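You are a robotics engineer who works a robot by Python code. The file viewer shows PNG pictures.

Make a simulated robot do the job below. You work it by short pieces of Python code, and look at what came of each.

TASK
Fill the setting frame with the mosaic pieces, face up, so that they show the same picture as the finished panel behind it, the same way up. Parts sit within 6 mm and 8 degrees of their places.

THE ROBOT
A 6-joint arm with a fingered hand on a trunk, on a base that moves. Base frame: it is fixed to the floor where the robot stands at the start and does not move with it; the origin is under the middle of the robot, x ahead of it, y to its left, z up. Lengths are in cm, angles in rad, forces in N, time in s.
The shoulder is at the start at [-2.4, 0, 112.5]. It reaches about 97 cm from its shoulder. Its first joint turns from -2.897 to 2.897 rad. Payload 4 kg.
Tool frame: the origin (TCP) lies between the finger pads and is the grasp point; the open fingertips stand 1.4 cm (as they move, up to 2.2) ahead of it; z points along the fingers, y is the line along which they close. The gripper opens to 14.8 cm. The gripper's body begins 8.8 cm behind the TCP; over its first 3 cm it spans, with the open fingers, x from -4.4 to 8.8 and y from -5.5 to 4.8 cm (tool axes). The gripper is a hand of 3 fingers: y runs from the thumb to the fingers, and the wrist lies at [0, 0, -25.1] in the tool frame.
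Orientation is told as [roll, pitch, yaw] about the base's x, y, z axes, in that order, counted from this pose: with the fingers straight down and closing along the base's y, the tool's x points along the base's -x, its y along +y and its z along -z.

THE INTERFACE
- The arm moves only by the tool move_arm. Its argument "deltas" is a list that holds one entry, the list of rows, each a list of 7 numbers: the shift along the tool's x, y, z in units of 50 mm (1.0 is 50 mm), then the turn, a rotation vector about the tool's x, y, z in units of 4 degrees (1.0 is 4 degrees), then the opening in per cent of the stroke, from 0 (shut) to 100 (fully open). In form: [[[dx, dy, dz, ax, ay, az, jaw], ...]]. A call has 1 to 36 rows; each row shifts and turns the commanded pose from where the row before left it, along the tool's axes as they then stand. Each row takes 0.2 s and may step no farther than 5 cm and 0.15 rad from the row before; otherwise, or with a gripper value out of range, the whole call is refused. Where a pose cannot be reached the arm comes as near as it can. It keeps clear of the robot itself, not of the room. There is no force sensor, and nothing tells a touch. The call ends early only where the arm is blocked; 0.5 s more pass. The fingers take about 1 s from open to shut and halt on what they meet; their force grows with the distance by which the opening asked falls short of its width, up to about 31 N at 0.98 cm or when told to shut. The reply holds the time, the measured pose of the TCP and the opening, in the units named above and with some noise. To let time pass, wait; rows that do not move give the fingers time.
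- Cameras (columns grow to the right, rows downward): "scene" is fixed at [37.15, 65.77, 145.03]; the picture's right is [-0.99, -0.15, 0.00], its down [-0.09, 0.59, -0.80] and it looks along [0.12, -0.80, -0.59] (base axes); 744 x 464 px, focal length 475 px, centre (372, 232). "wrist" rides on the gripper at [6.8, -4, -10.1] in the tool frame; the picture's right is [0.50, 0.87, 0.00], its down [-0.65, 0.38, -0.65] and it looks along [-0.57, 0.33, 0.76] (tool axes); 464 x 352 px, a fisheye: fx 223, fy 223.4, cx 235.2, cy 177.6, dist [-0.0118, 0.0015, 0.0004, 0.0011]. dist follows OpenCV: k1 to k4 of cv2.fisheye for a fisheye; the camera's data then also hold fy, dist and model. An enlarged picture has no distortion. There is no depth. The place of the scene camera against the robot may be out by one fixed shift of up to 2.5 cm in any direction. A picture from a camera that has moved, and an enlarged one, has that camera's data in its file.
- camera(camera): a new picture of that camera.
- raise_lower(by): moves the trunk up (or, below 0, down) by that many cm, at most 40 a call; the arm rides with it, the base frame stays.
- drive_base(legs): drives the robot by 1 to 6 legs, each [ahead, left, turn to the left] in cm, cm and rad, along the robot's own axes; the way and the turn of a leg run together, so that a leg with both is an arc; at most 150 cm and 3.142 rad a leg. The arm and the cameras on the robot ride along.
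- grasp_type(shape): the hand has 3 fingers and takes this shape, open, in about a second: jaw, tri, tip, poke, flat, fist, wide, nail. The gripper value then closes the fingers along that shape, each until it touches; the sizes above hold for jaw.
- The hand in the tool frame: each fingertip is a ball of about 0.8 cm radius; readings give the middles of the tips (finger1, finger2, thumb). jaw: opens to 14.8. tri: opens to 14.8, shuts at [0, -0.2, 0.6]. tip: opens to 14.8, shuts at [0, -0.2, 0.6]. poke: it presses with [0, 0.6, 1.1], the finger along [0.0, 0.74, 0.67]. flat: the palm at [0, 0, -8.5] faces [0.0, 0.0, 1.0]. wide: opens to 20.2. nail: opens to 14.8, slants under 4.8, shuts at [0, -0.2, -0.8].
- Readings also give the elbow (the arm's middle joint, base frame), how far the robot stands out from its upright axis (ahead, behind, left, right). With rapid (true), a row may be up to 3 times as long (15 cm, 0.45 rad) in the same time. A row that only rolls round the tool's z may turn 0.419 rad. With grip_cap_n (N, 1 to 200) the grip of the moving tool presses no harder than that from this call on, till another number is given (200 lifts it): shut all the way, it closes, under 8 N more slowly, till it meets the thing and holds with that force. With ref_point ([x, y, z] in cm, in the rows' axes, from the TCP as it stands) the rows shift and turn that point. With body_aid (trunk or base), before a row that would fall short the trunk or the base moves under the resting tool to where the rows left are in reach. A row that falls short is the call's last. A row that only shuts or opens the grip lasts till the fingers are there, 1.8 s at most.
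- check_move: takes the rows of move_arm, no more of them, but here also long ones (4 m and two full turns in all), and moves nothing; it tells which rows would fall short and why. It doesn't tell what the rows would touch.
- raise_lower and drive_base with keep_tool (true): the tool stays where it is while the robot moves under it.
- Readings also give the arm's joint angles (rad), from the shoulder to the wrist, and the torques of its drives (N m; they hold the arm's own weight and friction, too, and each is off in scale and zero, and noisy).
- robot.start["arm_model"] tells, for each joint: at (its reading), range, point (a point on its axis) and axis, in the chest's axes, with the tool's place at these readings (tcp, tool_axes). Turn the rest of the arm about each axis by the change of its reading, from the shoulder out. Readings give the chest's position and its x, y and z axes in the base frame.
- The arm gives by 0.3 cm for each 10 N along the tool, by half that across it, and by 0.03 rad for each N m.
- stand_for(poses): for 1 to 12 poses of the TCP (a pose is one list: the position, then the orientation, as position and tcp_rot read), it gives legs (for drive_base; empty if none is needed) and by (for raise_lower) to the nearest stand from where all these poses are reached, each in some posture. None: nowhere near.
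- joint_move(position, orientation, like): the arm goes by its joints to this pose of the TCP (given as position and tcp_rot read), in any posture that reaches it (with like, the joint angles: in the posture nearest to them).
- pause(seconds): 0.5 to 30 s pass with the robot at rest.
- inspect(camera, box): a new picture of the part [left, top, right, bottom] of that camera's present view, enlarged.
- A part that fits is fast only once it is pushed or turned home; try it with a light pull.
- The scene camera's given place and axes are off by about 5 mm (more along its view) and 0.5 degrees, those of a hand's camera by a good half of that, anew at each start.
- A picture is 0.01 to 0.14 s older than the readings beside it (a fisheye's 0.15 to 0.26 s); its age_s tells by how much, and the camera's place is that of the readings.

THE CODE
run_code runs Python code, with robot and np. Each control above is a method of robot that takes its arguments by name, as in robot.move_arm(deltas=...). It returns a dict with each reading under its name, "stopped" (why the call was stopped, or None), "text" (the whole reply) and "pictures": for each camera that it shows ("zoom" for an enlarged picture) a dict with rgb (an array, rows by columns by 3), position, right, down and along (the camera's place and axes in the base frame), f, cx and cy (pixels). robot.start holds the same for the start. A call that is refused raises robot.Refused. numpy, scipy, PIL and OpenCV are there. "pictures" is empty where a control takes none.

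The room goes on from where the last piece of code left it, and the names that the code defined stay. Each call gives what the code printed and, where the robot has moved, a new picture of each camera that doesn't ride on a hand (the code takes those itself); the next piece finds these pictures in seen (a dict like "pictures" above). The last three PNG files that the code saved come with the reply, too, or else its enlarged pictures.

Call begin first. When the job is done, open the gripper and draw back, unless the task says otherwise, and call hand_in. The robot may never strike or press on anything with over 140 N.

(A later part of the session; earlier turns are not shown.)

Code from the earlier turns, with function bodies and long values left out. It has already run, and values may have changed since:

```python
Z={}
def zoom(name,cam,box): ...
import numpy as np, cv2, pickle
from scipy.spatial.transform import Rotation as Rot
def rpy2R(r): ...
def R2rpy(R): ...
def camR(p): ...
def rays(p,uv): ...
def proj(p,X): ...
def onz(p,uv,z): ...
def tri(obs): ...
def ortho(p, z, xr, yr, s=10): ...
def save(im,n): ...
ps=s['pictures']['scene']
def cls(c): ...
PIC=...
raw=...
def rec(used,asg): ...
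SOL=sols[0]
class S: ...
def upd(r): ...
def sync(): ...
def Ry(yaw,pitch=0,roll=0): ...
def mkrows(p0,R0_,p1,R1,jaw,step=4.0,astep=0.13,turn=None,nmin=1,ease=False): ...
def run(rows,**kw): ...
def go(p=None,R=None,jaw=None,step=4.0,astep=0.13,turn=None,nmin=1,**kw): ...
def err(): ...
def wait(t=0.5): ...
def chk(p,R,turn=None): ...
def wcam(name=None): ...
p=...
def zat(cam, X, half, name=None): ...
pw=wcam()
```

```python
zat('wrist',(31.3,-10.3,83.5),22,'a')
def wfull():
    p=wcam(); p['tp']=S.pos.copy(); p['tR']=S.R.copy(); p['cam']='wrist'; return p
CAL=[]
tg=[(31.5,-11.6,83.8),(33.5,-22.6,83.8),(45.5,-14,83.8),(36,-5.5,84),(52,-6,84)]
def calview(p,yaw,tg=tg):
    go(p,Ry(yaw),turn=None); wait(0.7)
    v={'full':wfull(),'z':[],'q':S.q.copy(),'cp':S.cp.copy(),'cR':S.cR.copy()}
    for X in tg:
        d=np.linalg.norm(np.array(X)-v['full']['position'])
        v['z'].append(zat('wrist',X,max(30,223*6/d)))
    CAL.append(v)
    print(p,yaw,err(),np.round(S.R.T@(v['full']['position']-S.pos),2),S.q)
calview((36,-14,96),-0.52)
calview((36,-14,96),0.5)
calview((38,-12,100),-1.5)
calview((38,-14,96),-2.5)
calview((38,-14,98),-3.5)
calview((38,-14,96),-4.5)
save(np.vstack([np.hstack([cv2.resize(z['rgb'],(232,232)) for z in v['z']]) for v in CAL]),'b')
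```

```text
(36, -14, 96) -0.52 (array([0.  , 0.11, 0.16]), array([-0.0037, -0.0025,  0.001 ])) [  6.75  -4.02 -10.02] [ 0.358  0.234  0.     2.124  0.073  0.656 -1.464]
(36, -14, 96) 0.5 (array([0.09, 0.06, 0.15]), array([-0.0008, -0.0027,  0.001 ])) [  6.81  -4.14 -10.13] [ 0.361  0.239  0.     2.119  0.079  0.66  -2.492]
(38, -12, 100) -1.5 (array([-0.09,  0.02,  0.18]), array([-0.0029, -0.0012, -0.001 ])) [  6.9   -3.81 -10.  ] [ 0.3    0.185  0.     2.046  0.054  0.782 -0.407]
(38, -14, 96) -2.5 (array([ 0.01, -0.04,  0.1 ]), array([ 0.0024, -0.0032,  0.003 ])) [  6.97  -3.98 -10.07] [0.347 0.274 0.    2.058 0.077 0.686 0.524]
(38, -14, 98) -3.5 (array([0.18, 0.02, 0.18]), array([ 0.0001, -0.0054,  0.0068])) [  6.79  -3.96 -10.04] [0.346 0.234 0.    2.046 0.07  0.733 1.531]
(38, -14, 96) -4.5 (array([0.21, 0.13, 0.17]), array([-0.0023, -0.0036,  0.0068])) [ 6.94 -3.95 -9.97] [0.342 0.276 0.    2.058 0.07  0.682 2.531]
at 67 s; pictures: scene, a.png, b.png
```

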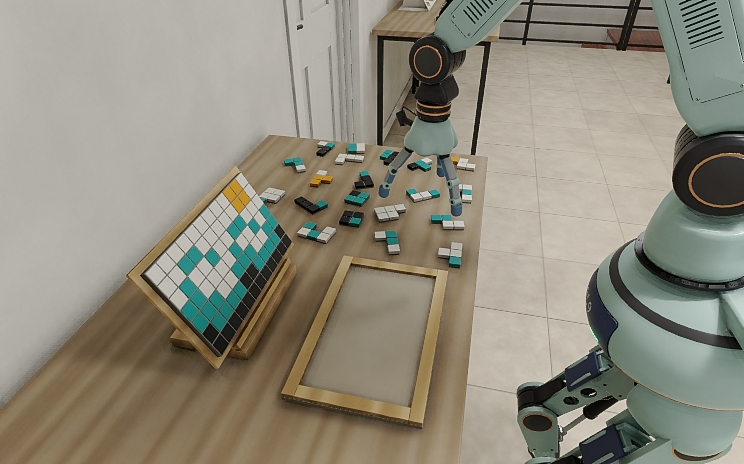

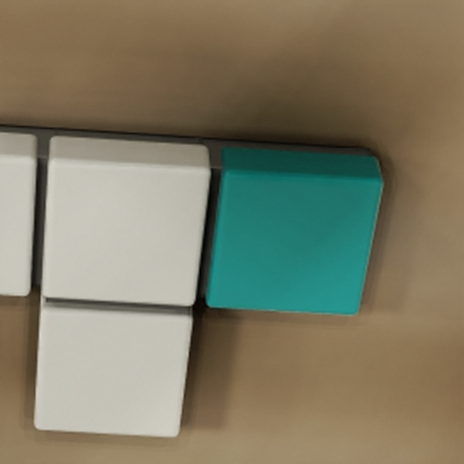

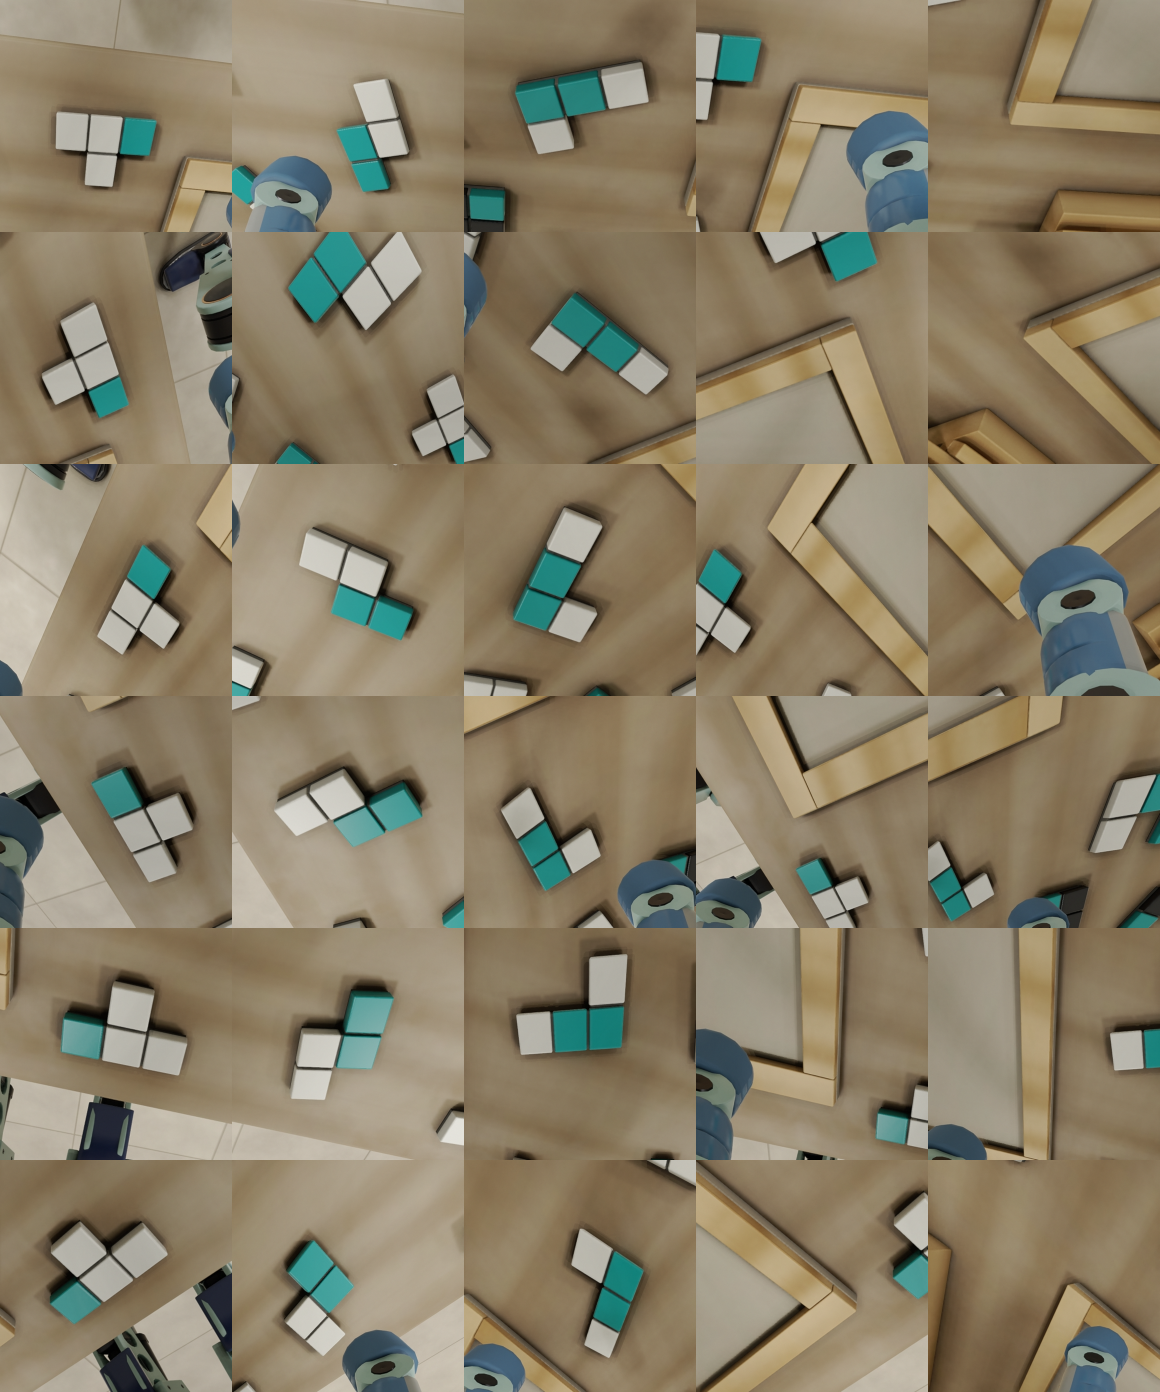

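```python
lib3 = r'''
from scipy.optimize import least_squares
from scipy.ndimage import map_coordinates, gaussian_filter1d
GEO=dict(P=2.4,a=2.24,h=0.75,rb=0.08)   # pitch, tile size, tile side height, bevel
def Rz(t): c,s=np.cos(t),np.sin(t); return np.array([[c,-s,0],[s,c,0],[0,0,1.]])
# piece frame: as it lies in the solved picture: x = up the picture (-row), y = left (-col), origin at the centroid, z=0 on top
def cells_xy(k,g=None):
    g=g or GEO
    c=np.array(SOL[k][1],float); c=c-c.mean(0)
    return -c*g['P']
def cols(k): return [PIC[r][c] for r,c in SOL[k][1]]
DIRS=np.array([[1,0,0],[0,1,0],[-1,0,0],[0,-1,0]],float)
def has_nb(k,i,d):
    r,c=SOL[k][1][i]; return (r-int(DIRS[d][0]),c-int(DIRS[d][1])) in SOL[k][1]
def like(rgb):
    f=rgb.astype(np.float32); r,g,b=f[...,0],f[...,1],f[...,2]; s=r+g+b+1e-3
    sg=lambda x:1/(1+np.exp(-np.clip(x,-30,30)))
    W=sg((b-150)/7)*sg((b/(r+1)-0.84)/0.02)*sg((1.07-g/(r+1))/0.02)
    T=sg((g-r-35)/7)*sg((g-b+6)/4)
    K=sg((72-r)/7)*sg((22-np.abs(g-r))/4)*sg((b-r+22)/4)
    O=sg((0.36-b/(r+1))/0.03)*sg((r-120)/10)
    return dict(W=W,T=T,K=K,O=O)
def tile_edge(k,i,d,kind,g=None):
    g=g or GEO
    c=np.append(cells_xy(k,g)[i],0); n=DIRS[d]; e=DIRS[(d+1)%4]
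    if kind==0: return c+n*(g['a']/2-g['rb'])+np.array([0,0,-g['rb']]),e,n
    return c+n*(g['a']/2-g['rb'])+np.array([0,0,-g['h']+g['rb']]),e,n
def coarse(p,k,pos,th,rng=1.0,arng=0.15,st=0.06):
    s=20; xr=(pos[0]-7,pos[0]+7); yr=(pos[1]-7,pos[1]+7)
    L=like(ortho(p,pos[2],xr,yr,s)); O=np.asarray(p['position']); best=(-1e9,)
    cx=cells_xy(k); cl=cols(k)
    n=int(rng*s); N=L['W'].shape[0]
    for t in th+np.arange(-arng,arng+1e-6,0.02):
        R=Rz(t); acc=np.zeros((2*n+1,2*n+1),np.float32); 
        def add(col,q,w):
            X=R@q
            i=int(round((7-X[0])*s)); j=int(round((7-X[1])*s))
            if i-n<0 or j-n<0 or i+n+1>N or j+n+1>N: return
            acc[:]+=w*L[col][i-n:i+n+1,j-n:j+n+1]
        for i,c in enumerate(cx):
            c=np.append(c,0)
            for u in (-.8,0,.8):
                for v in (-.8,0,.8): add(cl[i],c+[u,v,0],1.0)
            for d in range(4):
                nn=DIRS[d]; e=DIRS[(d+1)%4]
                far=(R@nn)@(pos+R@(c+nn*1.1)-O)>0
                if far:
                    for u in (-.7,0,.7):
                        add(cl[i],c+nn*1.02+e*u,1); add(cl[i],c+nn*1.2+e*u,-1 if has_nb(k,i,d) else -.7)
                        if not has_nb(k,i,d): add(cl[i],c+nn*1.5+e*u,-.3)
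        i,j=np.unravel_index(acc.argmax(),acc.shape)
        if acc[i,j]>best[0]: best=(acc[i,j]/len(cx),np.array([pos[0]-(i-n)/s,pos[1]-(j-n)/s,pos[2]]),t) if acc[i,j]/len(cx)>best[0] else best
    return best
def sample(p,uv):
    if '_f' not in p: p['_f']=p['rgb'].astype(np.float32)
    sh=uv.shape[:-1]; m=uv.reshape(1,-1,2).astype(np.float32)
    return cv2.remap(p['_f'],m[...,0],m[...,1],cv2.INTER_LINEAR).reshape(sh+(3,))
def find_edge(p,A,e,m,hl,sig,rng=None):
    # A: point on expected edge, e: along, m: outward normal (perpendicular to the ray); returns offset, strength, inner colour, outer colour
    rng=rng or 3*sig+0.08
    dist=np.linalg.norm(A-p['position']); px=dist/p['f']; st=min(px*0.5,0.02)
    ss=np.arange(-rng,rng+1e-9,st); us=np.linspace(-hl,hl,9)
    uv=proj(p,A+ss[:,None,None]*m+us[None,:,None]*e)
    Hh,W=p['rgb'].shape[:2]
    if uv.min()<1 or uv[...,0].max()>W-2 or uv[...,1].max()>Hh-2: return None
    pr=sample(p,uv).mean(1)
    gr=gaussian_filter1d(pr,max(0.012,0.6*px)/st,axis=0,order=1,mode='nearest')/st
    return ss,pr,gr,px
def measure(p,k,pos,R,sig=0.08,bottom=True,hide=None):
    O=np.asarray(p['position']); out=[]; cl=cols(k); cx=cells_xy(k); CR=camR(p)
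    for i in range(len(cx)):
        for d in range(4):
            for kind in (0,1):
                A0,e,n=tile_edge(k,i,d,kind); ew=R@e; nw=R@n
                for u in (-.6,0,.6):
                    A=pos+R@(A0+e*u); v=A-O; v/=np.linalg.norm(v)
                    fa=nw@v
                    if kind==0 and fa<-0.03: continue
                    if kind==1 and (fa>-0.25 or has_nb(k,i,d) or not bottom or cl[i]=='K'): continue
                    m=np.cross(v,ew); m/=np.linalg.norm(m)
                    if m@(nw+R[:,2]*(1 if kind==0 else -1))<0: m=-m
                    E=A+m*GEO['rb']
                    if hide is not None and hide(E): continue
                    if kind==1:
                        # hidden by another tile of the piece?
                        q=R.T@(E-pos); vv=R.T@v; bad=False
                        for zz in (0,-0.35):
                            w=q+vv*(zz-q[2])/vv[2]
                            if (np.abs(cx-w[:2]).max(1)<1.35)[[j for j in range(len(cx)) if j!=i]].any(): bad=True
                        if bad: continue
                    f=find_edge(p,E,ew,m,0.25,sig)
                    if f is None: continue
                    ss,pr,gr,px=f
                    if cl[i]=='W': gs=-gr@np.array([.2,.3,.5])
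                    elif cl[i]=='T': gs=np.maximum(-gr@np.array([0,.5,.5]),-gr@np.array([-.8,.4,.4]))
                    elif cl[i]=='O': gs=np.maximum(-gr@np.array([.6,.4,0]),-gr@np.array([.6,.1,-.7]))
                    else: gs=gr@np.array([.4,.35,.25]) if not has_nb(k,i,d) else np.zeros(len(ss))
                    sc=gs*np.exp(-.5*(ss/(1.5*sig))**2); j=sc.argmax()
                    while 0<j<len(ss)-1 and gs[j+1]>gs[j]: j+=1
                    while 0<j<len(ss)-1 and gs[j-1]>gs[j]: j-=1
                    if j==0 or j==len(ss)-1 or gs[j]*max(px,0.02)<4: continue
                    den=gs[j-1]-2*gs[j]+gs[j+1]; off=ss[j]+(ss[1]-ss[0])*(0.5*(gs[j-1]-gs[j+1])/den if den<0 else 0)
                    cin=sample(p,proj(p,(E+m*(off-max(0.12,2.5*px)))[None]+np.linspace(-.2,.2,3)[:,None]*ew)).mean(0)
                    r_,g_,b_=cin
                    ok={'W':b_>105 and .8<b_/r_<1.05 and g_<1.05*r_,'T':g_>r_+25 and g_>b_-6,'O':b_<.45*r_ and r_>90,'K':r_<95 and abs(g_-r_)<14 and b_<r_+10}[cl[i]]
                    if not ok: continue
                    X=E+m*off; ray=X-O; ray/=np.linalg.norm(ray)
                    out.append((i,d,kind,np.sign(np.cross(ray,ew)@m),CR.T@ray,proj(p,X),px))
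    return out
def pack(k,ms):
    if not ms: return None
    return dict(k=k,i=np.array([m[0] for m in ms]),d=np.array([m[1] for m in ms]),kind=np.array([m[2] for m in ms]),sg=np.array([m[3] for m in ms]),ray=np.array([m[4] for m in ms]),uv=np.array([m[5] for m in ms]),px=np.array([m[6] for m in ms]))
def resid(M,O,CR,pos,R,g=None):
    g=g or GEO
    c=np.c_[cells_xy(M['k'],g)[M['i']],np.where(M['kind']==0,-g['rb'],-g['h']+g['rb'])]+DIRS[M['d']]*(g['a']/2-g['rb'])
    A=pos+c@R.T; e=DIRS[(M['d']+1)%4]@R.T; ray=M['ray']@CR.T
    n=np.cross(ray,e); n/=np.linalg.norm(n,axis=1)[:,None]
    return -((A-O)*n).sum(1)*M['sg']-g['rb']
def fit(ps_,k,pos,R,free=(0,1,5),sigs=(0.12,0.07,0.04),bottom=True,prior=None,hide=None):
    if isinstance(ps_,dict): ps_=[ps_]
    pos=np.array(pos,float); free=list(free); p0=pos.copy(); Rp=R.copy()
    for sig in sigs:
        Ms=[(p,pack(k,measure(p,k,pos,R,sig,bottom,hide))) for p in ps_]; Ms=[(p,M,camR(p)) for p,M in Ms if M is not None]
        if not Ms: return None
        def ap(x):
            d=np.zeros(6); d[free]=x; return pos+d[:3],Rot.from_rotvec(d[3:]).as_matrix()@R
        def f(x):
            a,b=ap(x); r=[resid(M,p['position'],CR,a,b)/np.maximum(1,M['px']/0.025) for p,M,CR in Ms]
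            dd=np.r_[a-p0,Rot.from_matrix(b@Rp.T).as_rotvec()]
            r.append(dd*0.015/np.array(prior if prior is not None else [2,2,2,.5,.5,.5]))
            return np.concatenate(r)
        o=least_squares(f,np.zeros(len(free)),loss='soft_l1' if sig>0.05 else 'cauchy',f_scale=0.02)
        pos,R=ap(o.x)
    r=o.fun[:-6]; J=o.jac; sd=np.sqrt(np.diag(np.linalg.inv(J.T@J)))*0.02
    return dict(pos=pos,R=R,th=np.arctan2(R[1,0],R[0,0]),n=len(r),nin=int((np.abs(r)<0.04).sum()),med=float(np.median(np.abs(r))),Ms=Ms,sd=sd,k=k)
def draw(p,items,sc=1,pts=None):
    im=cv2.resize(p['rgb'],None,fx=sc,fy=sc,interpolation=cv2.INTER_CUBIC).copy()
    for it in items:
        k,pos,R=it[:3]; col=it[3] if len(it)>3 else (255,0,0)
        for c in cells_xy(k):
            q=np.array([[1,1],[1,-1],[-1,-1],[-1,1]])*GEO['a']/2+c
            uv=(proj(p,pos+np.c_[q,np.zeros(4)]@R.T)+.5)*sc-.5
            cv2.polylines(im,[np.round(uv*16).astype(np.int32)],True,col,1,cv2.LINE_AA,4)
    if pts is not None:
        for u in pts: cv2.circle(im,tuple(np.round(((u+.5)*sc-.5)*16).astype(int)),24,(255,255,0),-1,cv2.LINE_AA,4)
    return im
'''
open('lib3.py','w').write(lib3); exec(lib3)
# initial poses from the scene ortho
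PP={}
for k,v in raw.items():
    W_=np.array([[85-c[1]/14,0-c[0]/14] for c in v]); c=cells_xy(k)
    Wc=W_-W_.mean(0); th=np.arctan2((c[:,0]*Wc[:,1]-c[:,1]*Wc[:,0]).sum(),(c*Wc).sum())
    PP[k]=[np.append(W_.mean(0),83.8),th]
    print(k,np.round(PP[k][0],1),round(th,2),np.abs(c@Rz(th)[:2,:2].T-Wc).max().round(2))
ims=[]
for v in CAL:
    row=[]
    for k,z in zip((17,18,13),v['z']):
        b=coarse(z,k,PP[k][0],PP[k][1],rng=1.5)
        f=fit(z,k,b[1],Rz(b[2]))
        print(k,round(b[0],1),np.round(b[1],2),round(b[2],3),np.round(f['pos'],2),round(f['th'],3),f['n'],f['nin'],round(f['med'],3))
        z['fit']=f
        row.append(draw(z,[(k,f['pos'],f['R'])],1,f['Ms'][0][1]['uv']))
    ims.append(np.hstack(row))
save(np.vstack(ims[:3]),'a'); save(np.vstack(ims[3:]),'b')
```

```text
1 [ 76.  -27.7  83.8] 2.9 0.13
2 [ 74.4 -44.4  83.8] 2.11 0.06
3 [ 68.7 -54.9  83.8] -1.86 0.11
4 [ 65.5 -25.3  83.8] -2.2 0.11
5 [ 65.9 -37.8  83.8] -0.12 0.05
6 [ 60.9 -49.7  83.8] -1.63 0.04
7 [ 59.8 -56.1  83.8] -1.4 0.04
8 [ 61.4 -14.8  83.8] 1.3 0.1
9 [ 54.8 -21.3  83.8] 3.07 0.04
10 [ 54.9 -29.9  83.8] 2.88 0.07
11 [ 54.5 -38.4  83.8] -1.18 0.07
12 [ 49.6 -52.3  83.8] -0.33 0.11
13 [ 45.3 -14.1  83.8] -2.92 0.03
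14 [ 46.6 -24.8  83.8] -1.16 0.05
15 [ 39.6 -33.5  83.8] -1.07 0.09
16 [ 40.8 -48.8  83.8] -2.34 0.03
17 [ 31.9 -11.7  83.8] -1.64 0.04
18 [ 33.3 -22.9  83.8] -3.02 0.04
19 [ 29.3 -36.6  83.8] -1.58 0.03
20 [ 29.8 -51.1  83.8] 1.45 0.04
17 13.3 [ 32.11 -11.98  83.8 ] -1.63 [ 32.2  -11.91  83.8 ] -1.63 27 15 0.008
18 13.5 [ 33.49 -22.71  83.8 ] -3.012 [ 33.47 -22.79  83.8 ] -3.015 33 15 0.055
13 12.7 [ 44.87 -14.31  83.8 ] -2.911 [ 44.96 -14.37  83.8 ] -2.917 36 18 0.034
17 13.7 [ 32.31 -11.83  83.8 ] -1.63 [ 32.28 -11.79  83.8 ] -1.628 39 18 0.048
18 13.5 [ 33.59 -22.81  83.8 ] -3.012 [ 33.66 -22.75  83.8 ] -2.986 33 20 0.027
13 12.8 [ 45.02 -14.36  83.8 ] -2.911 [ 45.08 -14.29  83.8 ] -2.916 39 18 0.052
17 13.6 [ 32.31 -11.53  83.8 ] -1.63 [ 32.29 -11.62  83.8 ] -1.635 36 26 0.032
18 13.8 [ 33.69 -22.61  83.8 ] -3.012 [ 33.62 -22.69  83.8 ] -3.019 36 15 0.057
13 13.6 [ 45.07 -14.21  83.8 ] -2.911 [ 45.14 -14.25  83.8 ] -2.918 31 12 0.053
17 12.3 [ 32.26 -11.53  83.8 ] -1.63 [ 32.28 -11.61  83.8 ] -1.631 27 15 0.008
18 13.3 [ 33.64 -22.56  83.8 ] -3.012 [ 33.55 -22.63  83.8 ] -3.017 33 15 0.072
13 12.5 [ 44.87 -14.16  83.8 ] -2.911 [ 44.93 -14.17  83.8 ] -2.919 33 15 0.044
17 13.5 [ 32.21 -11.68  83.8 ] -1.63 [ 32.21 -11.73  83.8 ] -1.63 33 15 0.05
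18 13.0 [ 33.59 -22.61  83.8 ] -3.012 [ 33.48 -22.71  83.8 ] -3.017 30 15 0.029
13 13.1 [ 45.02 -14.16  83.8 ] -2.911 [ 45.06 -14.31  83.8 ] -2.916 33 15 0.049
17 13.0 [ 32.31 -11.73  83.8 ] -1.65 [ 32.3  -11.66  83.8 ] -1.631 28 15 0.009
18 13.9 [ 33.64 -22.56  83.8 ] -2.992 [ 33.58 -22.57  83.8 ] -3.002 33 15 0.043
13 12.9 [ 44.97 -14.26  83.8 ] -2.911 [ 44.99 -14.18  83.8 ] -2.918 24 15 0.013
at 67 s; pictures: a.png, b.png
```

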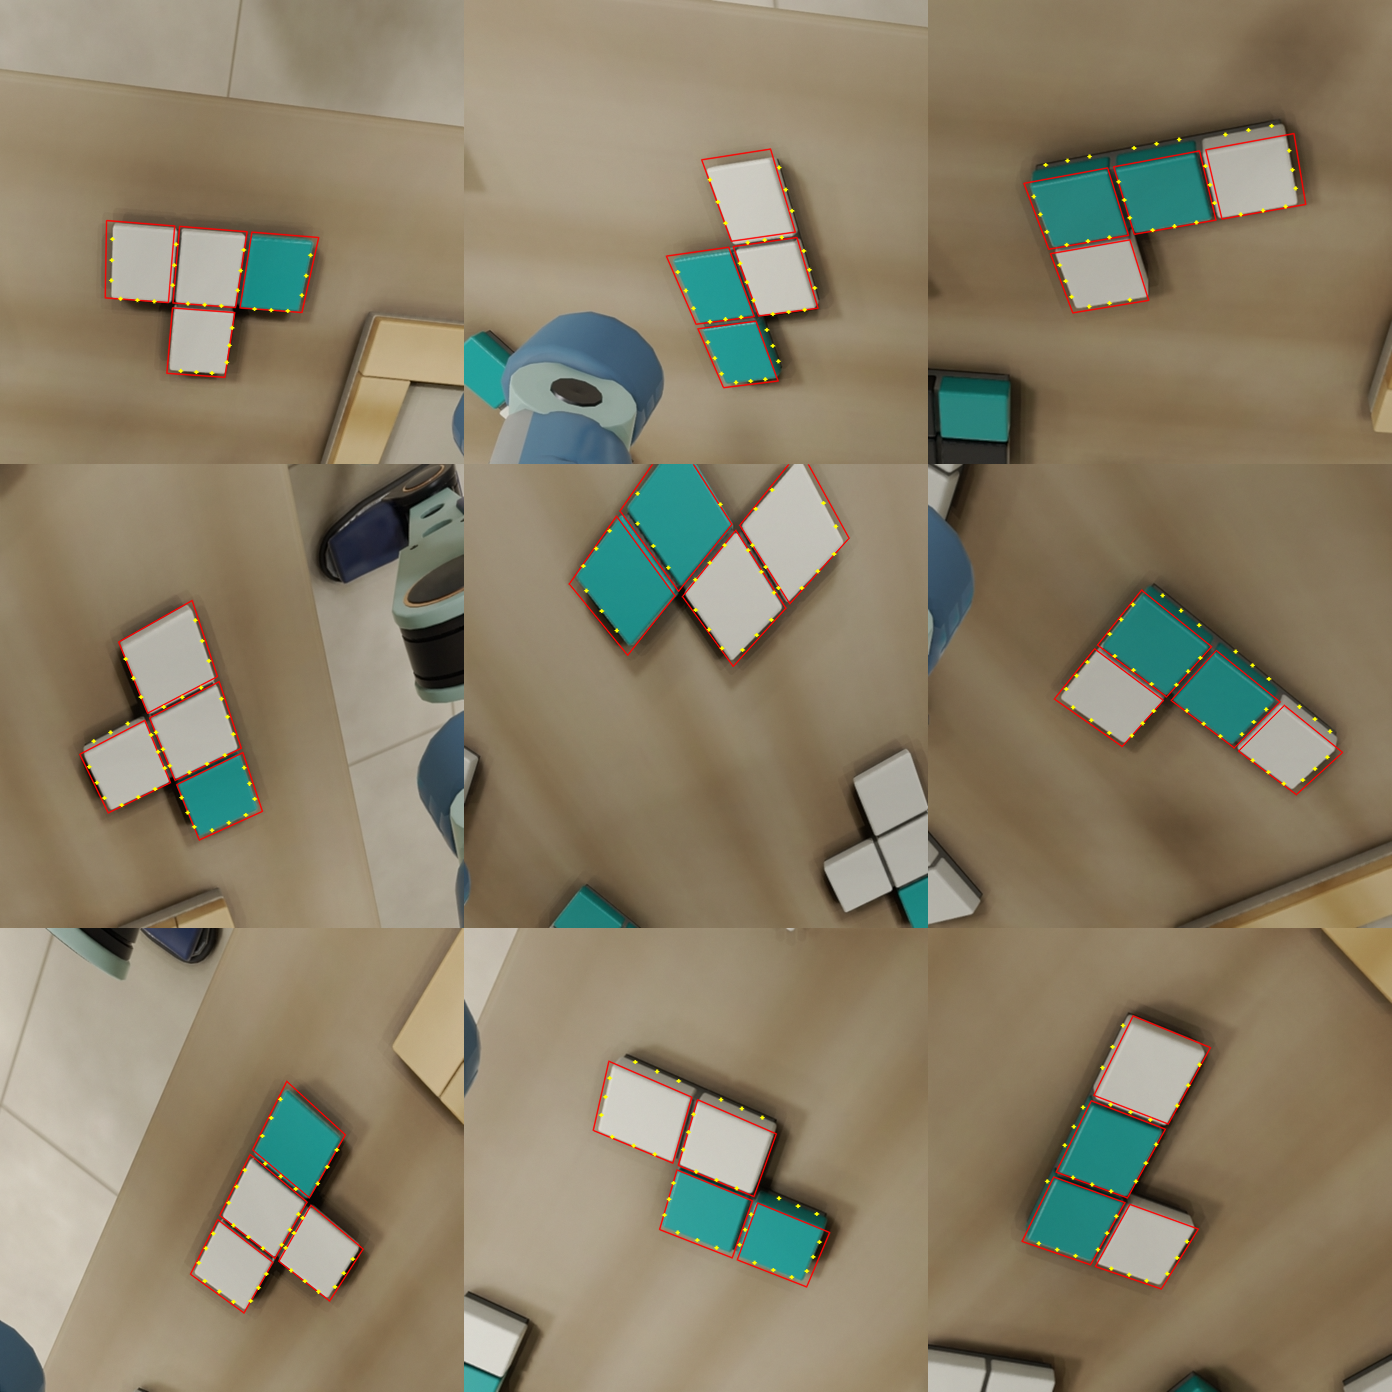

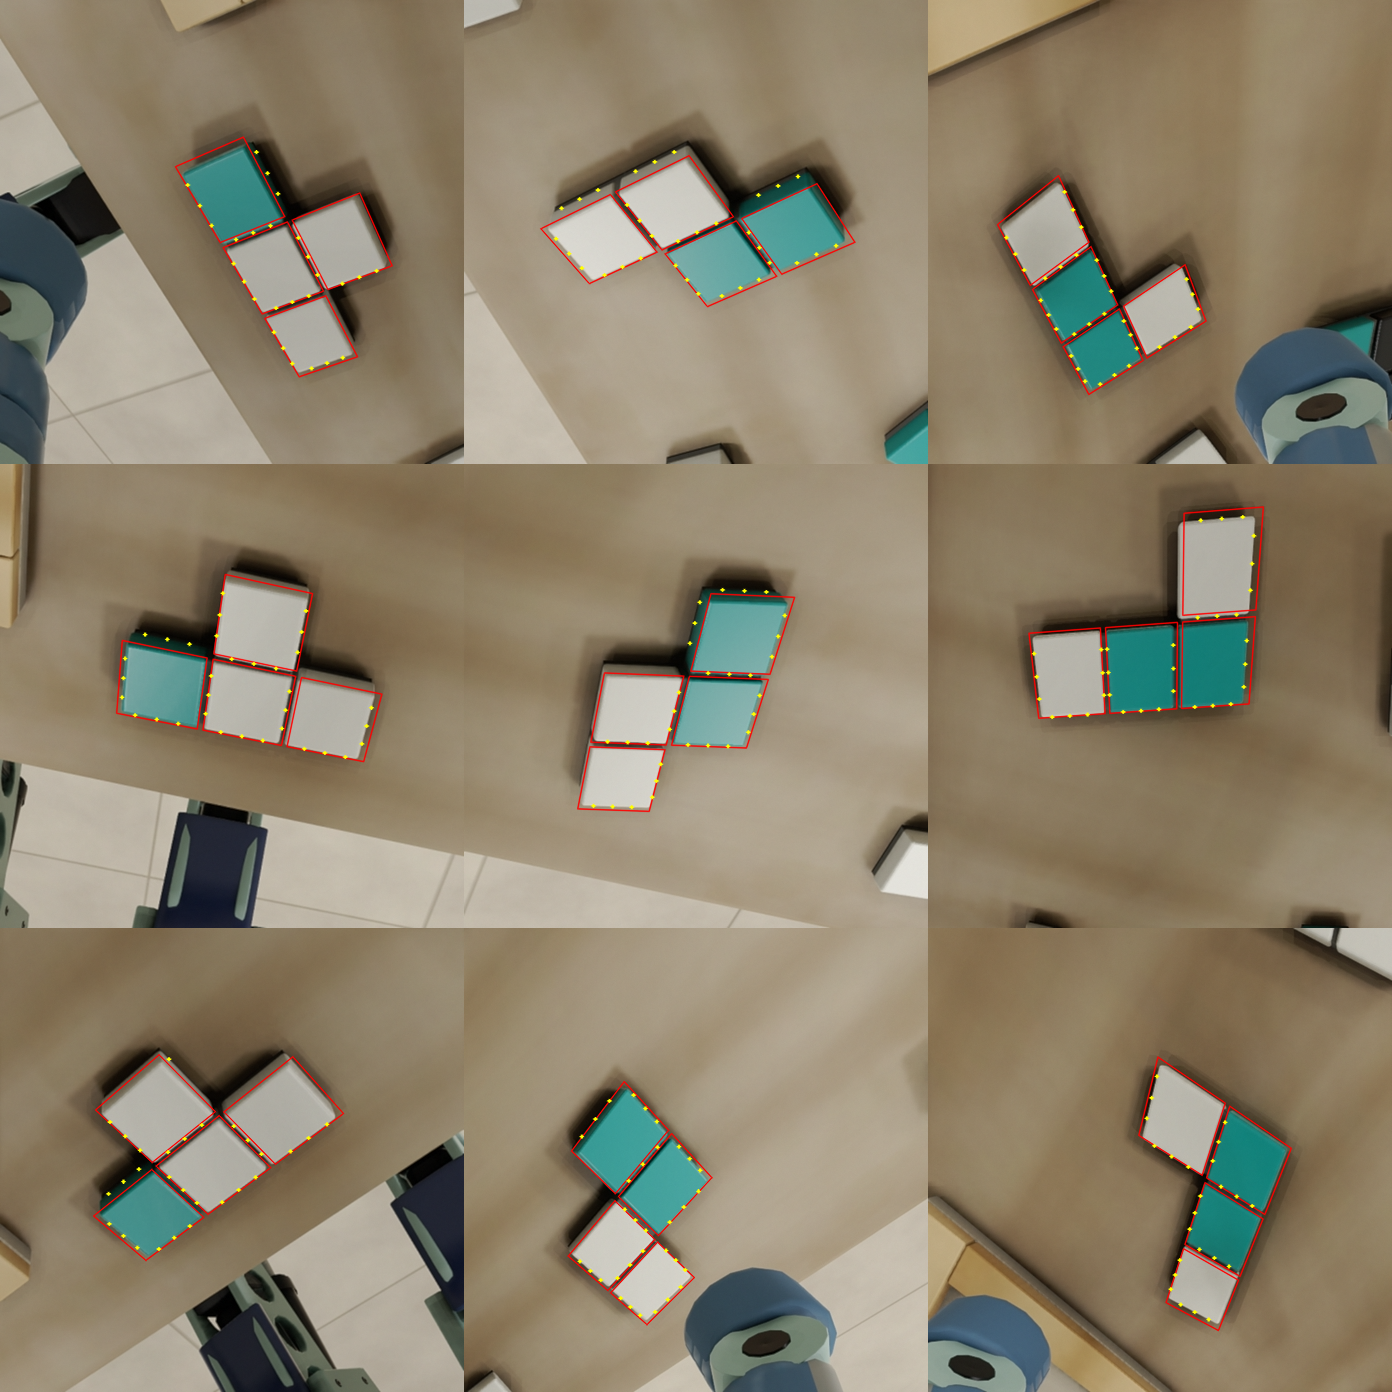

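```python
def bundle(obs,views,x0pieces,sp=0.06,sr=0.002,shape=True):
    ks=sorted(x0pieces); nv=len(views)
    def unp(x):
        g=dict(GEO); g['P'],g['a'],g['h']=x[:3]; zt=x[3]; he=x[4:10]
        pcs={k:(np.array([x[10+3*i],x[11+3*i],zt]),Rz(x[12+3*i])) for i,k in enumerate(ks)}
        vv=x[10+3*len(ks):].reshape(nv,6); cams=[]
        for (O,CR),d in zip(views,vv):
            cams.append((O+CR@he[:3]+d[:3],Rot.from_rotvec(d[3:]).as_matrix()@CR@Rot.from_rotvec(he[3:]).as_matrix()))
        return g,pcs,cams,he,vv
    def f(x):
        g,pcs,cams,he,vv=unp(x)
        r=[resid(M,*cams[vi],*pcs[M['k']],g) for vi,M in obs]
        r.append((vv/np.array([sp]*3+[sr]*3)).ravel()*0.01); r.append(he/np.array([.3]*3+[.006]*3)*0.01)
        return np.concatenate(r)
    x0=np.r_[GEO['P'],GEO['a'],GEO['h'],ZT,np.zeros(6),np.concatenate([x0pieces[k] for k in ks]),np.zeros(6*nv)]
    o=least_squares(f,x0,loss='soft_l1',f_scale=0.02,x_scale='jac')
    sd=np.sqrt(np.diag(np.linalg.inv(o.jac.T@o.jac)))*0.01
    return o,unp(o.x),sd
ZT=83.8
GEO.update(P=2.3,a=2.15)
for it in range(2):
    obs=[];xp={}
    for vi,v in enumerate(CAL):
        for k,z in zip((17,18,13),v['z']):
            f=fit(z,k,np.append(z['fit']['pos'][:2],ZT),z['fit']['R']); z['fit']=f
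            obs.append((vi,f['Ms'][0][1])); xp[k]=np.r_[f['pos'][:2],f['th']]
    views=[(v['full']['position'],camR(v['full'])) for v in CAL]
    o,(g,pcs,cams,he,vv),sd=bundle(obs,views,xp)
    print(g,o.x[3],np.median(np.abs(o.fun)),sd[:10].round(4)); print(he.round(4)); print(vv.round(3)); print(pcs)
    GEO.update(g); ZT=o.x[3]
for v in CAL: print(np.round(v['full']['position']-v['z'][0]['position'],3), np.round(v['cR'].T@(v['full']['position']-v['cp']),2))
```

```text
{'P': np.float64(2.2082149178681227), 'a': np.float64(2.0625210790804926), 'h': np.float64(0.7043842796628771), 'rb': 0.08} 84.71865951283846 0.0038202720110076826 [0.0517 0.0482 0.0147 0.6302 0.0605 0.2754 0.2913 0.0009 0.0041 0.0047]
[ 0.1172  0.3237  0.2616  0.0033 -0.0025 -0.0035]
[[ 0.019  0.134  0.122 -0.001  0.001 -0.001]
 [ 0.028  0.018 -0.014  0.001  0.002  0.   ]
 [-0.11  -0.109 -0.265 -0.001  0.001  0.002]
 [ 0.041  0.     0.08   0.     0.001 -0.001]
 [-0.007  0.026 -0.106 -0.    -0.001 -0.   ]
 [ 0.003 -0.059  0.055 -0.001  0.     0.001]]
{13: (array([ 44.70212584, -14.23439007,  84.71865951]), array([[-0.9738925,  0.2270097,  0.       ],
       [-0.2270097, -0.9738925,  0.       ],
       [ 0.       ,  0.       ,  1.       ]])), 17: (array([ 32.42679314, -11.7979136 ,  84.71865951]), array([[-0.06006722,  0.99819433,  0.        ],
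       [-0.99819433, -0.06006722,  0.        ],
       [ 0.        ,  0.        ,  1.        ]])), 18: (array([ 33.69174902, -22.33313472,  84.71865951]), array([[-0.99189437,  0.12706521,  0.        ],
       [-0.12706521, -0.99189437,  0.        ],
       [ 0.        ,  0.        ,  1.        ]]))}
{'P': np.float64(0.10548449021562832), 'a': np.float64(0.1011609465576073), 'h': np.float64(0.1326857137965746), 'rb': 0.08} 111.01940857617672 0.001419751047458534 [0.025  0.0234 0.0065 1.3007 0.0496 0.835  0.9523 0.0057 0.0055 0.0057]
[-4.69300e-01  1.00711e+01  1.15010e+00  7.50000e-03 -3.30000e-03
 -2.80000e-03]
[[ 3.100e-01  7.910e-01  1.010e-01 -0.000e+00  0.000e+00  0.000e+00]
 [ 1.500e-01  1.000e-02 -7.000e-03  0.000e+00  0.000e+00 -0.000e+00]
 [-8.430e-01 -6.910e-01 -3.720e+00 -0.000e+00  1.000e-03  0.000e+00]
 [-4.200e-02  9.450e-01  1.160e-01  0.000e+00 -0.000e+00 -1.000e-03]
 [ 8.900e-02 -1.200e-02 -1.842e+00  0.000e+00 -0.000e+00  0.000e+00]
 [-7.420e-01 -6.180e-01  1.230e-01 -0.000e+00  0.000e+00  0.000e+00]]
{13: (array([ 37.56683903, -13.62144846, 111.01940858]), array([[-0.97367718,  0.22793145,  0.        ],
       [-0.22793145, -0.97367718,  0.        ],
       [ 0.        ,  0.        ,  1.        ]])), 17: (array([ 36.97817222, -13.50581428, 111.01940858]), array([[-0.06724315,  0.99773662,  0.        ],
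       [-0.99773662, -0.06724315,  0.        ],
       [ 0.        ,  0.        ,  1.        ]])), 18: (array([ 37.03815415, -14.00847556, 111.01940858]), array([[-0.99167454,  0.12876955,  0.        ],
       [-0.12876955, -0.99167454,  0.        ],
       [ 0.        ,  0.        ,  1.        ]]))}
[0. 0. 0.] [  6.84  -3.91 -10.16]
[0. 0. 0.] [  6.71  -4.11 -10.27]
[0. 0. 0.] [  6.96  -3.9  -10.16]
[0. 0. 0.] [  6.91  -3.97 -10.2 ]
[0. 0. 0.] [  6.88  -4.07 -10.26]
[0. 0. 0.] [  6.8   -4.2  -10.17]
at 67 s; pictures: none, as the robot has not moved
```

```python
GEO.update(P=2.3,a=2.15,h=0.73); ZT=83.8
tg3=tg[:3]
calview((38,-16,112),-4.0,tg3)
calview((48,-20,104),-3.3,tg3)
calview((40,-28,98),-2.0+0.0,tg3) if False else None
calview((42,-4,100),-2.2,tg3)
calview((34,-22,110),-0.8,tg3)
calview((30,-16,92),-0.6,tg3)
calview((38,-28,96),0.6,tg3)
calview((36,-17,91),-0.5,tg3)
XP={17:(32.25,-11.7,-1.63),18:(33.55,-22.65,-3.015),13:(45.0,-14.26,-2.917)}
def bundle(obs,views,x0pieces,sp=0.07,sr=0.002):
    ks=sorted(x0pieces); nv=len(views)
    def unp(x):
        g=dict(GEO); g['P'],g['a'],g['h']=x[:3]; zt=x[3]; he=x[4:10]
        pcs={k:(np.array([x[10+3*i],x[11+3*i],zt]),Rz(x[12+3*i])) for i,k in enumerate(ks)}
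        vv=x[10+3*len(ks):].reshape(nv,6); cams=[]
        for (O,CR),d in zip(views,vv):
            cams.append((O+CR@he[:3]+d[:3],Rot.from_rotvec(d[3:]).as_matrix()@CR@Rot.from_rotvec(he[3:]).as_matrix()))
        return g,pcs,cams,he,vv
    def f(x):
        g,pcs,cams,he,vv=unp(x)
        r=[resid(M,*cams[vi],*pcs[M['k']],g)*2.3/g['P']/np.maximum(1,M['px']/0.025) for vi,M in obs]
        r.append((vv/np.array([sp]*3+[sr]*3)).ravel()*0.01); r.append(he/np.array([.3]*3+[.006]*3)*0.01)
        return np.concatenate(r)
    x0=np.r_[GEO['P'],GEO['a'],GEO['h'],ZT,np.zeros(6),np.concatenate([x0pieces[k] for k in ks]),np.zeros(6*nv)]
    o=least_squares(f,x0,loss='soft_l1',f_scale=0.03,x_scale='jac')
    sd=np.sqrt(np.diag(np.linalg.inv(o.jac.T@o.jac)))*0.01
    return o,unp(o.x),sd
obs=[]
for vi,v in enumerate(CAL):
    for k,z in zip((17,18,13),v['z']):
        b=coarse(z,k,np.r_[XP[k][:2],ZT],XP[k][2],rng=0.6,arng=0.02)
        f=fit(z,k,b[1],Rz(b[2])); z['fit']=f
        if f is None: continue
        print(vi,k,round(b[0],1),np.round(f['pos'],2),round(f['th'],3),f['n'],f['nin'],round(f['med'],3))
        if f['nin']>=15 and b[0]>10: obs.append((vi,f['Ms'][0][1]))
views=[(v['full']['position'],camR(v['full'])) for v in CAL]
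o,(g,pcs,cams,he,vv),sd=bundle(obs,views,XP)
print(g,o.x[3],np.median(np.abs(o.fun)),sd[:10].round(4)); print(he.round(4)); print(vv.round(3)); print({k:v[0] for k,v in pcs.items()})
```

```text
(38, -16, 112) -4.0 (array([ 0.11, -0.11,  0.05]), array([ 0.0015,  0.0013, -0.0012])) [  6.94  -4.13 -10.17] [0.41  0.07  0.    1.822 0.059 1.131 1.997]
(48, -20, 104) -3.3 (array([ 0.11, -0.2 ,  0.17]), array([ 0.001 , -0.0002,  0.0018])) [  6.82  -4.1  -10.15] [0.398 0.412 0.    1.546 0.061 1.063 1.3  ]
(42, -4, 100) -2.2 (array([ 0.09, -0.05,  0.23]), array([-0.0015, -0.0038,  0.003 ])) [  6.82  -4.01 -10.06] [0.094 0.23  0.    1.965 0.016 0.81  0.524]
(34, -22, 110) -0.8 (array([0.2 , 0.21, 0.33]), array([-0.0015, -0.007 , -0.004 ])) [  6.8   -4.07 -10.09] [ 0.583  0.068  0.     1.894  0.086  1.066 -1.389]
(30, -16, 92) -0.6 (array([ 0.1 ,  0.21, -0.02]), array([ 0.0019, -0.0025,  0.    ])) [  6.79  -3.93 -10.17] [ 0.464  0.248  0.     2.302  0.138  0.475 -1.555]
(38, -28, 96) 0.6 (array([0.1 , 0.1 , 0.14]), array([0.0041, 0.0028, 0.003 ])) [  6.89  -3.91 -10.2 ] [ 0.621  0.419  0.     1.827  0.11   0.794 -2.868]
(36, -17, 91) -0.5 (array([0.16, 0.01, 0.16]), array([0.001, 0.004, 0.004])) [  7.    -3.98 -10.15] [ 0.421  0.368  0.     2.105  0.101  0.552 -1.578]
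0 17 14.7 [ 32.22 -11.86  83.8 ] -1.63 27 27 0.003
0 18 14.4 [ 33.52 -22.77  83.8 ] -3.014 33 33 0.008
0 13 14.1 [ 44.99 -14.39  83.8 ] -2.914 36 36 0.003
1 17 15.2 [ 32.3  -11.76  83.8 ] -1.631 39 39 0.004
1 18 15.5 [ 33.6  -22.76  83.8 ] -3.015 34 34 0.003
1 13 13.7 [ 45.11 -14.33  83.8 ] -2.914 39 39 0.003
2 17 15.0 [ 32.29 -11.66  83.8 ] -1.635 36 36 0.005
2 18 15.1 [ 33.58 -22.68  83.8 ] -3.02 36 36 0.006
2 13 14.3 [ 45.16 -14.27  83.8 ] -2.914 30 30 0.009
3 17 13.3 [ 32.21 -11.65  83.8 ] -1.632 27 27 0.003
3 18 14.2 [ 33.51 -22.63  83.8 ] -3.018 33 33 0.002
3 13 13.8 [ 44.95 -14.2   83.8 ] -2.914 33 33 0.003
4 17 15.1 [ 32.16 -11.69  83.8 ] -1.634 33 33 0.004
4 18 13.7 [ 33.45 -22.72  83.8 ] -3.017 30 30 0.007
4 13 14.5 [ 44.99 -14.24  83.8 ] -2.913 33 33 0.004
5 17 13.5 [ 32.24 -11.61  83.8 ] -1.633 27 27 0.002
5 18 15.7 [ 33.54 -22.59  83.8 ] -3.013 33 33 0.001
5 13 14.2 [ 45.02 -14.19  83.8 ] -2.916 24 24 0.003
6 17 14.2 [ 31.97 -11.52  83.8 ] -1.633 27 26 0.015
6 18 15.6 [ 33.32 -22.72  83.8 ] -3.02 30 30 0.017
6 13 16.1 [ 45.01 -14.14  83.8 ] -2.914 36 36 0.012
7 17 14.3 [ 32.36 -11.78  83.8 ] -1.635 30 28 0.01
7 18 15.7 [ 33.64 -22.93  83.8 ] -3.021 33 29 0.02
7 13 14.3 [ 45.3 -14.4  83.8] -2.913 27 27 0.006
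8 17 14.1 [ 32.27 -11.48  83.8 ] -1.636 30 30 0.006
8 18 14.2 [ 33.56 -22.57  83.8 ] -3.022 33 33 0.007
8 13 15.1 [ 45.14 -14.12  83.8 ] -2.912 27 27 0.007
9 17 14.2 [ 32.31 -11.91  83.8 ] -1.63 24 24 0.006
9 18 14.4 [ 33.66 -23.1   83.8 ] -3.02 24 23 0.01
9 13 15.8 [ 45.33 -14.52  83.8 ] -2.914 42 36 0.019
10 17 12.7 [ 32.02 -11.98  83.8 ] -1.632 36 36 0.006
10 18 14.4 [ 33.3  -22.86  83.8 ] -3.015 35 35 0.01
10 13 14.4 [ 44.76 -14.52  83.8 ] -2.915 36 36 0.008
11 17 14.3 [ 32.3  -12.07  83.8 ] -1.631 30 30 0.008
11 18 14.8 [ 33.64 -23.15  83.8 ] -3.017 39 39 0.01
11 13 14.4 [ 45.16 -14.65  83.8 ] -2.915 39 39 0.006
12 17 13.7 [ 32.11 -12.    83.8 ] -1.63 24 24 0.003
12 18 14.4 [ 33.38 -22.86  83.8 ] -3.018 27 27 0.008
12 13 14.1 [ 44.83 -14.52  83.8 ] -2.914 39 39 0.011
{'P': np.float64(2.39368063970856), 'a': np.float64(2.2360305137119147), 'h': np.float64(0.7512216965652617), 'rb': 0.08} 82.89340534614395 0.0028304121657799137 [0.0061 0.0059 0.004  0.3172 0.0458 0.2048 0.2367 0.0006 0.0022 0.0025]
[ 0.153  -0.1975 -0.1995  0.0033 -0.0017 -0.0039]
[[-0.003  0.075  0.107 -0.001  0.001 -0.001]
 [ 0.02   0.024 -0.026  0.001  0.002  0.   ]
 [-0.055 -0.037  0.012 -0.002  0.001  0.002]
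 [ 0.04  -0.069  0.063 -0.     0.001 -0.001]
 [ 0.001  0.026  0.034 -0.    -0.001 -0.   ]
 [ 0.058 -0.037  0.038 -0.    -0.     0.   ]
 [-0.009 -0.003 -0.033 -0.003  0.001 -0.   ]
 [-0.047 -0.021 -0.077 -0.001  0.     0.001]
 [-0.011  0.03  -0.028 -0.001  0.001  0.001]
 [ 0.007 -0.021 -0.014 -0.     0.001 -0.001]
 [-0.123  0.058 -0.006 -0.001 -0.001  0.   ]
 [ 0.037 -0.039 -0.042 -0.001  0.001 -0.002]
 [ 0.073  0.014 -0.02  -0.001  0.     0.   ]]
{13: array([ 45.33557587, -14.28517171,  82.89340535]), 17: array([ 32.02758573, -11.65228947,  82.89340535]), 18: array([ 33.40835372, -23.07346484,  82.89340535])}
at 85 s; pictures: scene, 178_zoom.png, 179_zoom.png, 180_zoom.png
```

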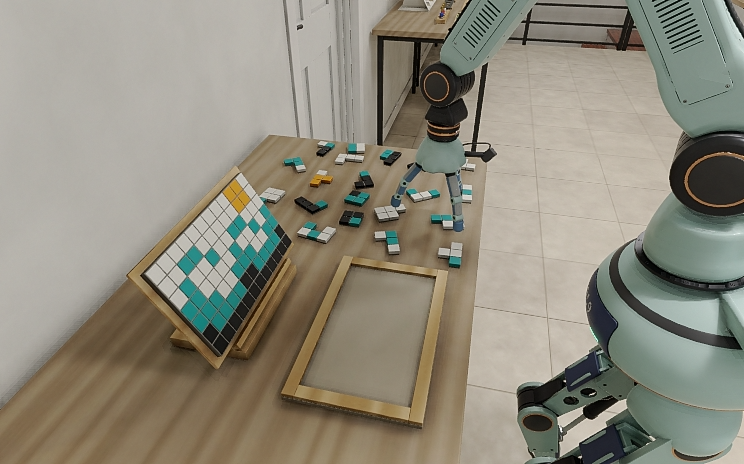

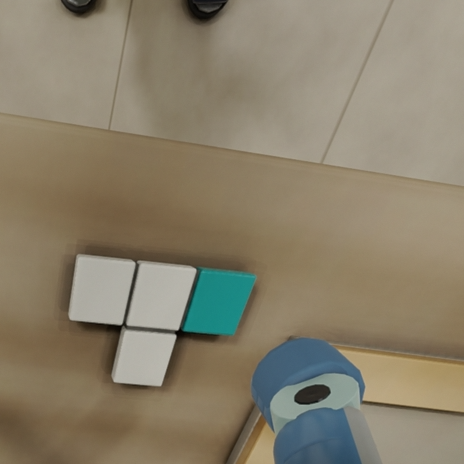

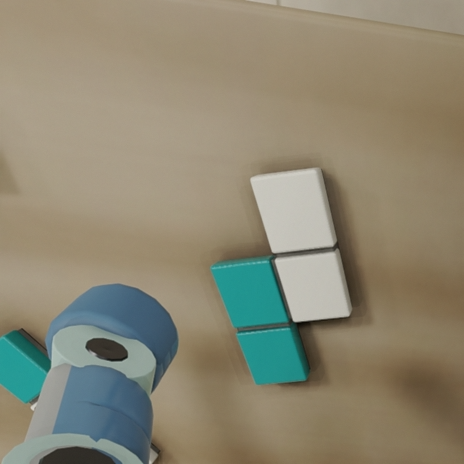

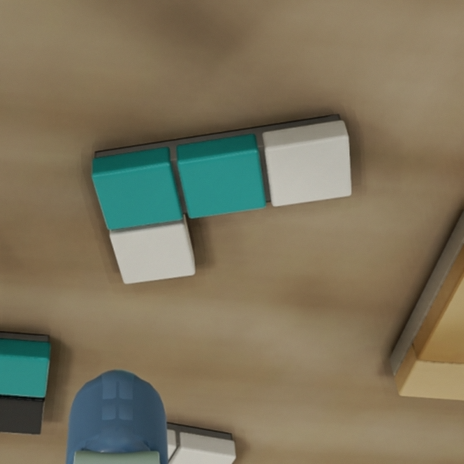

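```python
GEO.update(P=2.4,a=2.24,h=0.75); ZT=82.9
XP={k:(v[0][0],v[0][1],np.arctan2(v[1][1,0],v[1][0,0])) for k,v in pcs.items()}
def calviewR(p,R,tg=tg3):
    t=chk(p,R)
    if 'every row' not in t: print('skip',t); return
    go(p,R); wait(0.7)
    v={'full':wfull(),'z':[],'q':S.q.copy(),'cp':S.cp.copy(),'cR':S.cR.copy()}
    for X in tg:
        d=np.linalg.norm(np.array(X)-v['full']['position'])
        v['z'].append(zat('wrist',X,max(30,223*6/d)))
    CAL.append(v)
    print(p,err(),np.round(S.R.T@(v['full']['position']-S.pos),2),S.q)
tg3=[(32,-11.65,82.9),(33.4,-23,82.9),(45.3,-14.3,82.9)]
def tilt(ax,a,yaw): return Rot.from_rotvec(np.array(ax)*a).as_matrix()@Ry(yaw)
go((38,-17,98))
n0=len(CAL)
calviewR((40,-17,98),tilt((0,1,0),0.45,-0.5),tg3)
calviewR((36,-17,98),tilt((0,1,0),-0.35,-0.5),tg3)
calviewR((36,-20,98),tilt((1,0,0),0.45,-1.2),tg3)
calviewR((36,-14,98),tilt((1,0,0),-0.45,-1.8),tg3)
calviewR((40,-17,98),tilt((0,1,0),0.4,-3.3),tg3)
calviewR((37,-17,98),tilt((0,1,0),-0.45,-3.6),tg3)
go((38,-17,98),Ry(-3.0))
for vi,v in enumerate(CAL):
    if vi<n0: continue
    for k,z in zip((17,18,13),v['z']):
        b=coarse(z,k,np.r_[XP[k][:2],ZT],XP[k][2],rng=0.7,arng=0.02)
        f=fit(z,k,b[1],Rz(b[2])); z['fit']=f
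        if f is None: continue
        print(vi,k,round(b[0],1),np.round(f['pos'],2),round(f['th'],3),f['n'],f['nin'],round(f['med'],3))
        if f['nin']>=15 and b[0]>10: obs.append((vi,f['Ms'][0][1]))
views=[(v['full']['position'],camR(v['full'])) for v in CAL]
o,(g,pcs,cams,he,vv),sd=bundle(obs,views,XP,sp=0.06,sr=0.0015)
print(g,o.x[3],np.median(np.abs(o.fun)),sd[:10].round(4)); print(he.round(4)); print(vv.round(3)); print({k:v[0] for k,v in pcs.items()})
save(CAL[-1]['full']['rgb'],'a')
```

```text
(40, -17, 98) (array([ 0.1 , -0.09,  0.22]), array([-0.0009, -0.0025,  0.0021])) [  6.85  -3.87 -10.09] [ 0.316  0.555  0.     1.559 -0.101  1.328 -1.349]
(36, -17, 98) (array([0.03, 0.03, 0.22]), array([0.0036, 0.001 , 0.0046])) [  6.87  -3.85 -10.05] [ 0.539  0.106  0.     2.327  0.719  0.375 -2.246]
(36, -20, 98) (array([0.04, 0.01, 0.12]), array([-0.0027,  0.0001,  0.0057])) [ 6.97 -3.83 -9.99] [ 0.693  0.433  0.     1.831  0.468  1.127 -1.356]
(36, -14, 98) (array([ 0.14, -0.11,  0.28]), array([ 0.0039, -0.0026,  0.001 ])) [  7.07  -4.06 -10.07] [ 0.086  0.192  0.     2.203 -0.709  0.702  0.716]
(40, -17, 98) (array([0.09, 0.06, 0.28]), array([-0.0023, -0.0003,  0.0001])) [  6.99  -4.05 -10.12] [ 0.321  0.524  0.     1.6   -0.087  1.271  1.445]
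(37, -17, 98) (array([0.12, 0.14, 0.08]), array([-0.0035,  0.0004,  0.0063])) [  6.91  -4.02 -10.12] [0.555 0.108 0.    2.37  1.11  0.328 0.459]
13 17 13.2 [ 32.36 -11.75  82.9 ] -1.631 24 24 0.004
13 18 14.4 [ 33.72 -23.08  82.9 ] -3.014 24 24 0.007
13 13 13.7 [ 45.6  -14.38  82.9 ] -2.914 33 33 0.009
14 17 14.3 [ 32.57 -11.55  82.9 ] -1.628 24 24 0.004
14 18 14.5 [ 33.94 -23.05  82.9 ] -3.014 30 30 0.003
14 13 14.3 [ 46.  -14.2  82.9] -2.914 39 39 0.008
15 17 16.7 [ 32.39 -11.71  82.9 ] -1.63 36 36 0.007
15 18 14.6 [ 33.73 -23.04  82.9 ] -3.017 27 27 0.012
15 13 15.9 [ 45.63 -14.34  82.9 ] -2.913 39 39 0.012
16 17 8.5 [ 32.12 -12.08  82.9 ] -1.63 28 28 0.003
16 18 15.1 [ 33.5  -23.56  82.9 ] -3.019 36 36 0.007
16 13 14.1 [ 45.55 -14.78  82.9 ] -2.912 31 31 0.01
17 17 14.4 [ 31.48 -11.62  82.9 ] -1.636 36 36 0.005
17 18 13.9 [ 32.79 -23.19  82.9 ] -3.019 27 27 0.009
17 13 9.6 [ 44.9  -14.33  82.9 ] -2.914 19 19 0.001
18 17 14.3 [ 31.9  -11.51  82.9 ] -1.631 30 30 0.008
18 18 14.1 [ 33.25 -22.84  82.9 ] -3.013 24 24 0.009
18 13 14.8 [ 45.09 -14.15  82.9 ] -2.915 33 33 0.009
{'P': np.float64(2.3940413698909397), 'a': np.float64(2.233879933884611), 'h': np.float64(0.753333484248147), 'rb': 0.08} 83.13576260024611 0.002876674648428744 [0.0051 0.0049 0.0034 0.0705 0.0241 0.0454 0.0647 0.0005 0.0011 0.0013]
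[ 1.201e-01 -4.750e-02 -3.907e-01  3.000e-03  3.000e-04 -6.400e-03]
[[ 0.011  0.085  0.1   -0.001  0.001 -0.001]
 [ 0.023  0.045 -0.034  0.001  0.002  0.   ]
 [-0.041 -0.027  0.011 -0.002  0.     0.002]
 [ 0.047 -0.059  0.063 -0.     0.    -0.001]
 [ 0.014  0.03   0.029 -0.    -0.001 -0.   ]
 [ 0.058 -0.024  0.032  0.    -0.     0.   ]
 [-0.006 -0.016 -0.038 -0.002  0.    -0.   ]
 [-0.021  0.005 -0.082 -0.     0.     0.001]
 [-0.019  0.045 -0.023 -0.     0.001  0.001]
 [ 0.034 -0.007 -0.027 -0.     0.    -0.001]
 [-0.095  0.059 -0.011 -0.001 -0.     0.   ]
 [ 0.087 -0.007 -0.047 -0.001  0.001 -0.002]
 [ 0.099  0.032 -0.026 -0.     0.     0.   ]
 [-0.014  0.056  0.014 -0.001  0.001 -0.001]
 [-0.021 -0.046 -0.022 -0.     0.001 -0.001]
 [-0.101 -0.08   0.072 -0.001  0.001 -0.001]
 [-0.009 -0.021 -0.006 -0.002  0.001  0.001]
 [-0.034 -0.059 -0.067  0.001  0.     0.002]
 [-0.013 -0.007  0.075 -0.002  0.    -0.001]]
{13: array([ 45.35001141, -14.24364633,  83.1357626 ]), 17: array([ 32.03260386, -11.65148283,  83.1357626 ]), 18: array([ 33.45005319, -23.06767218,  83.1357626 ])}
at 104 s; pictures: scene, a.png
```

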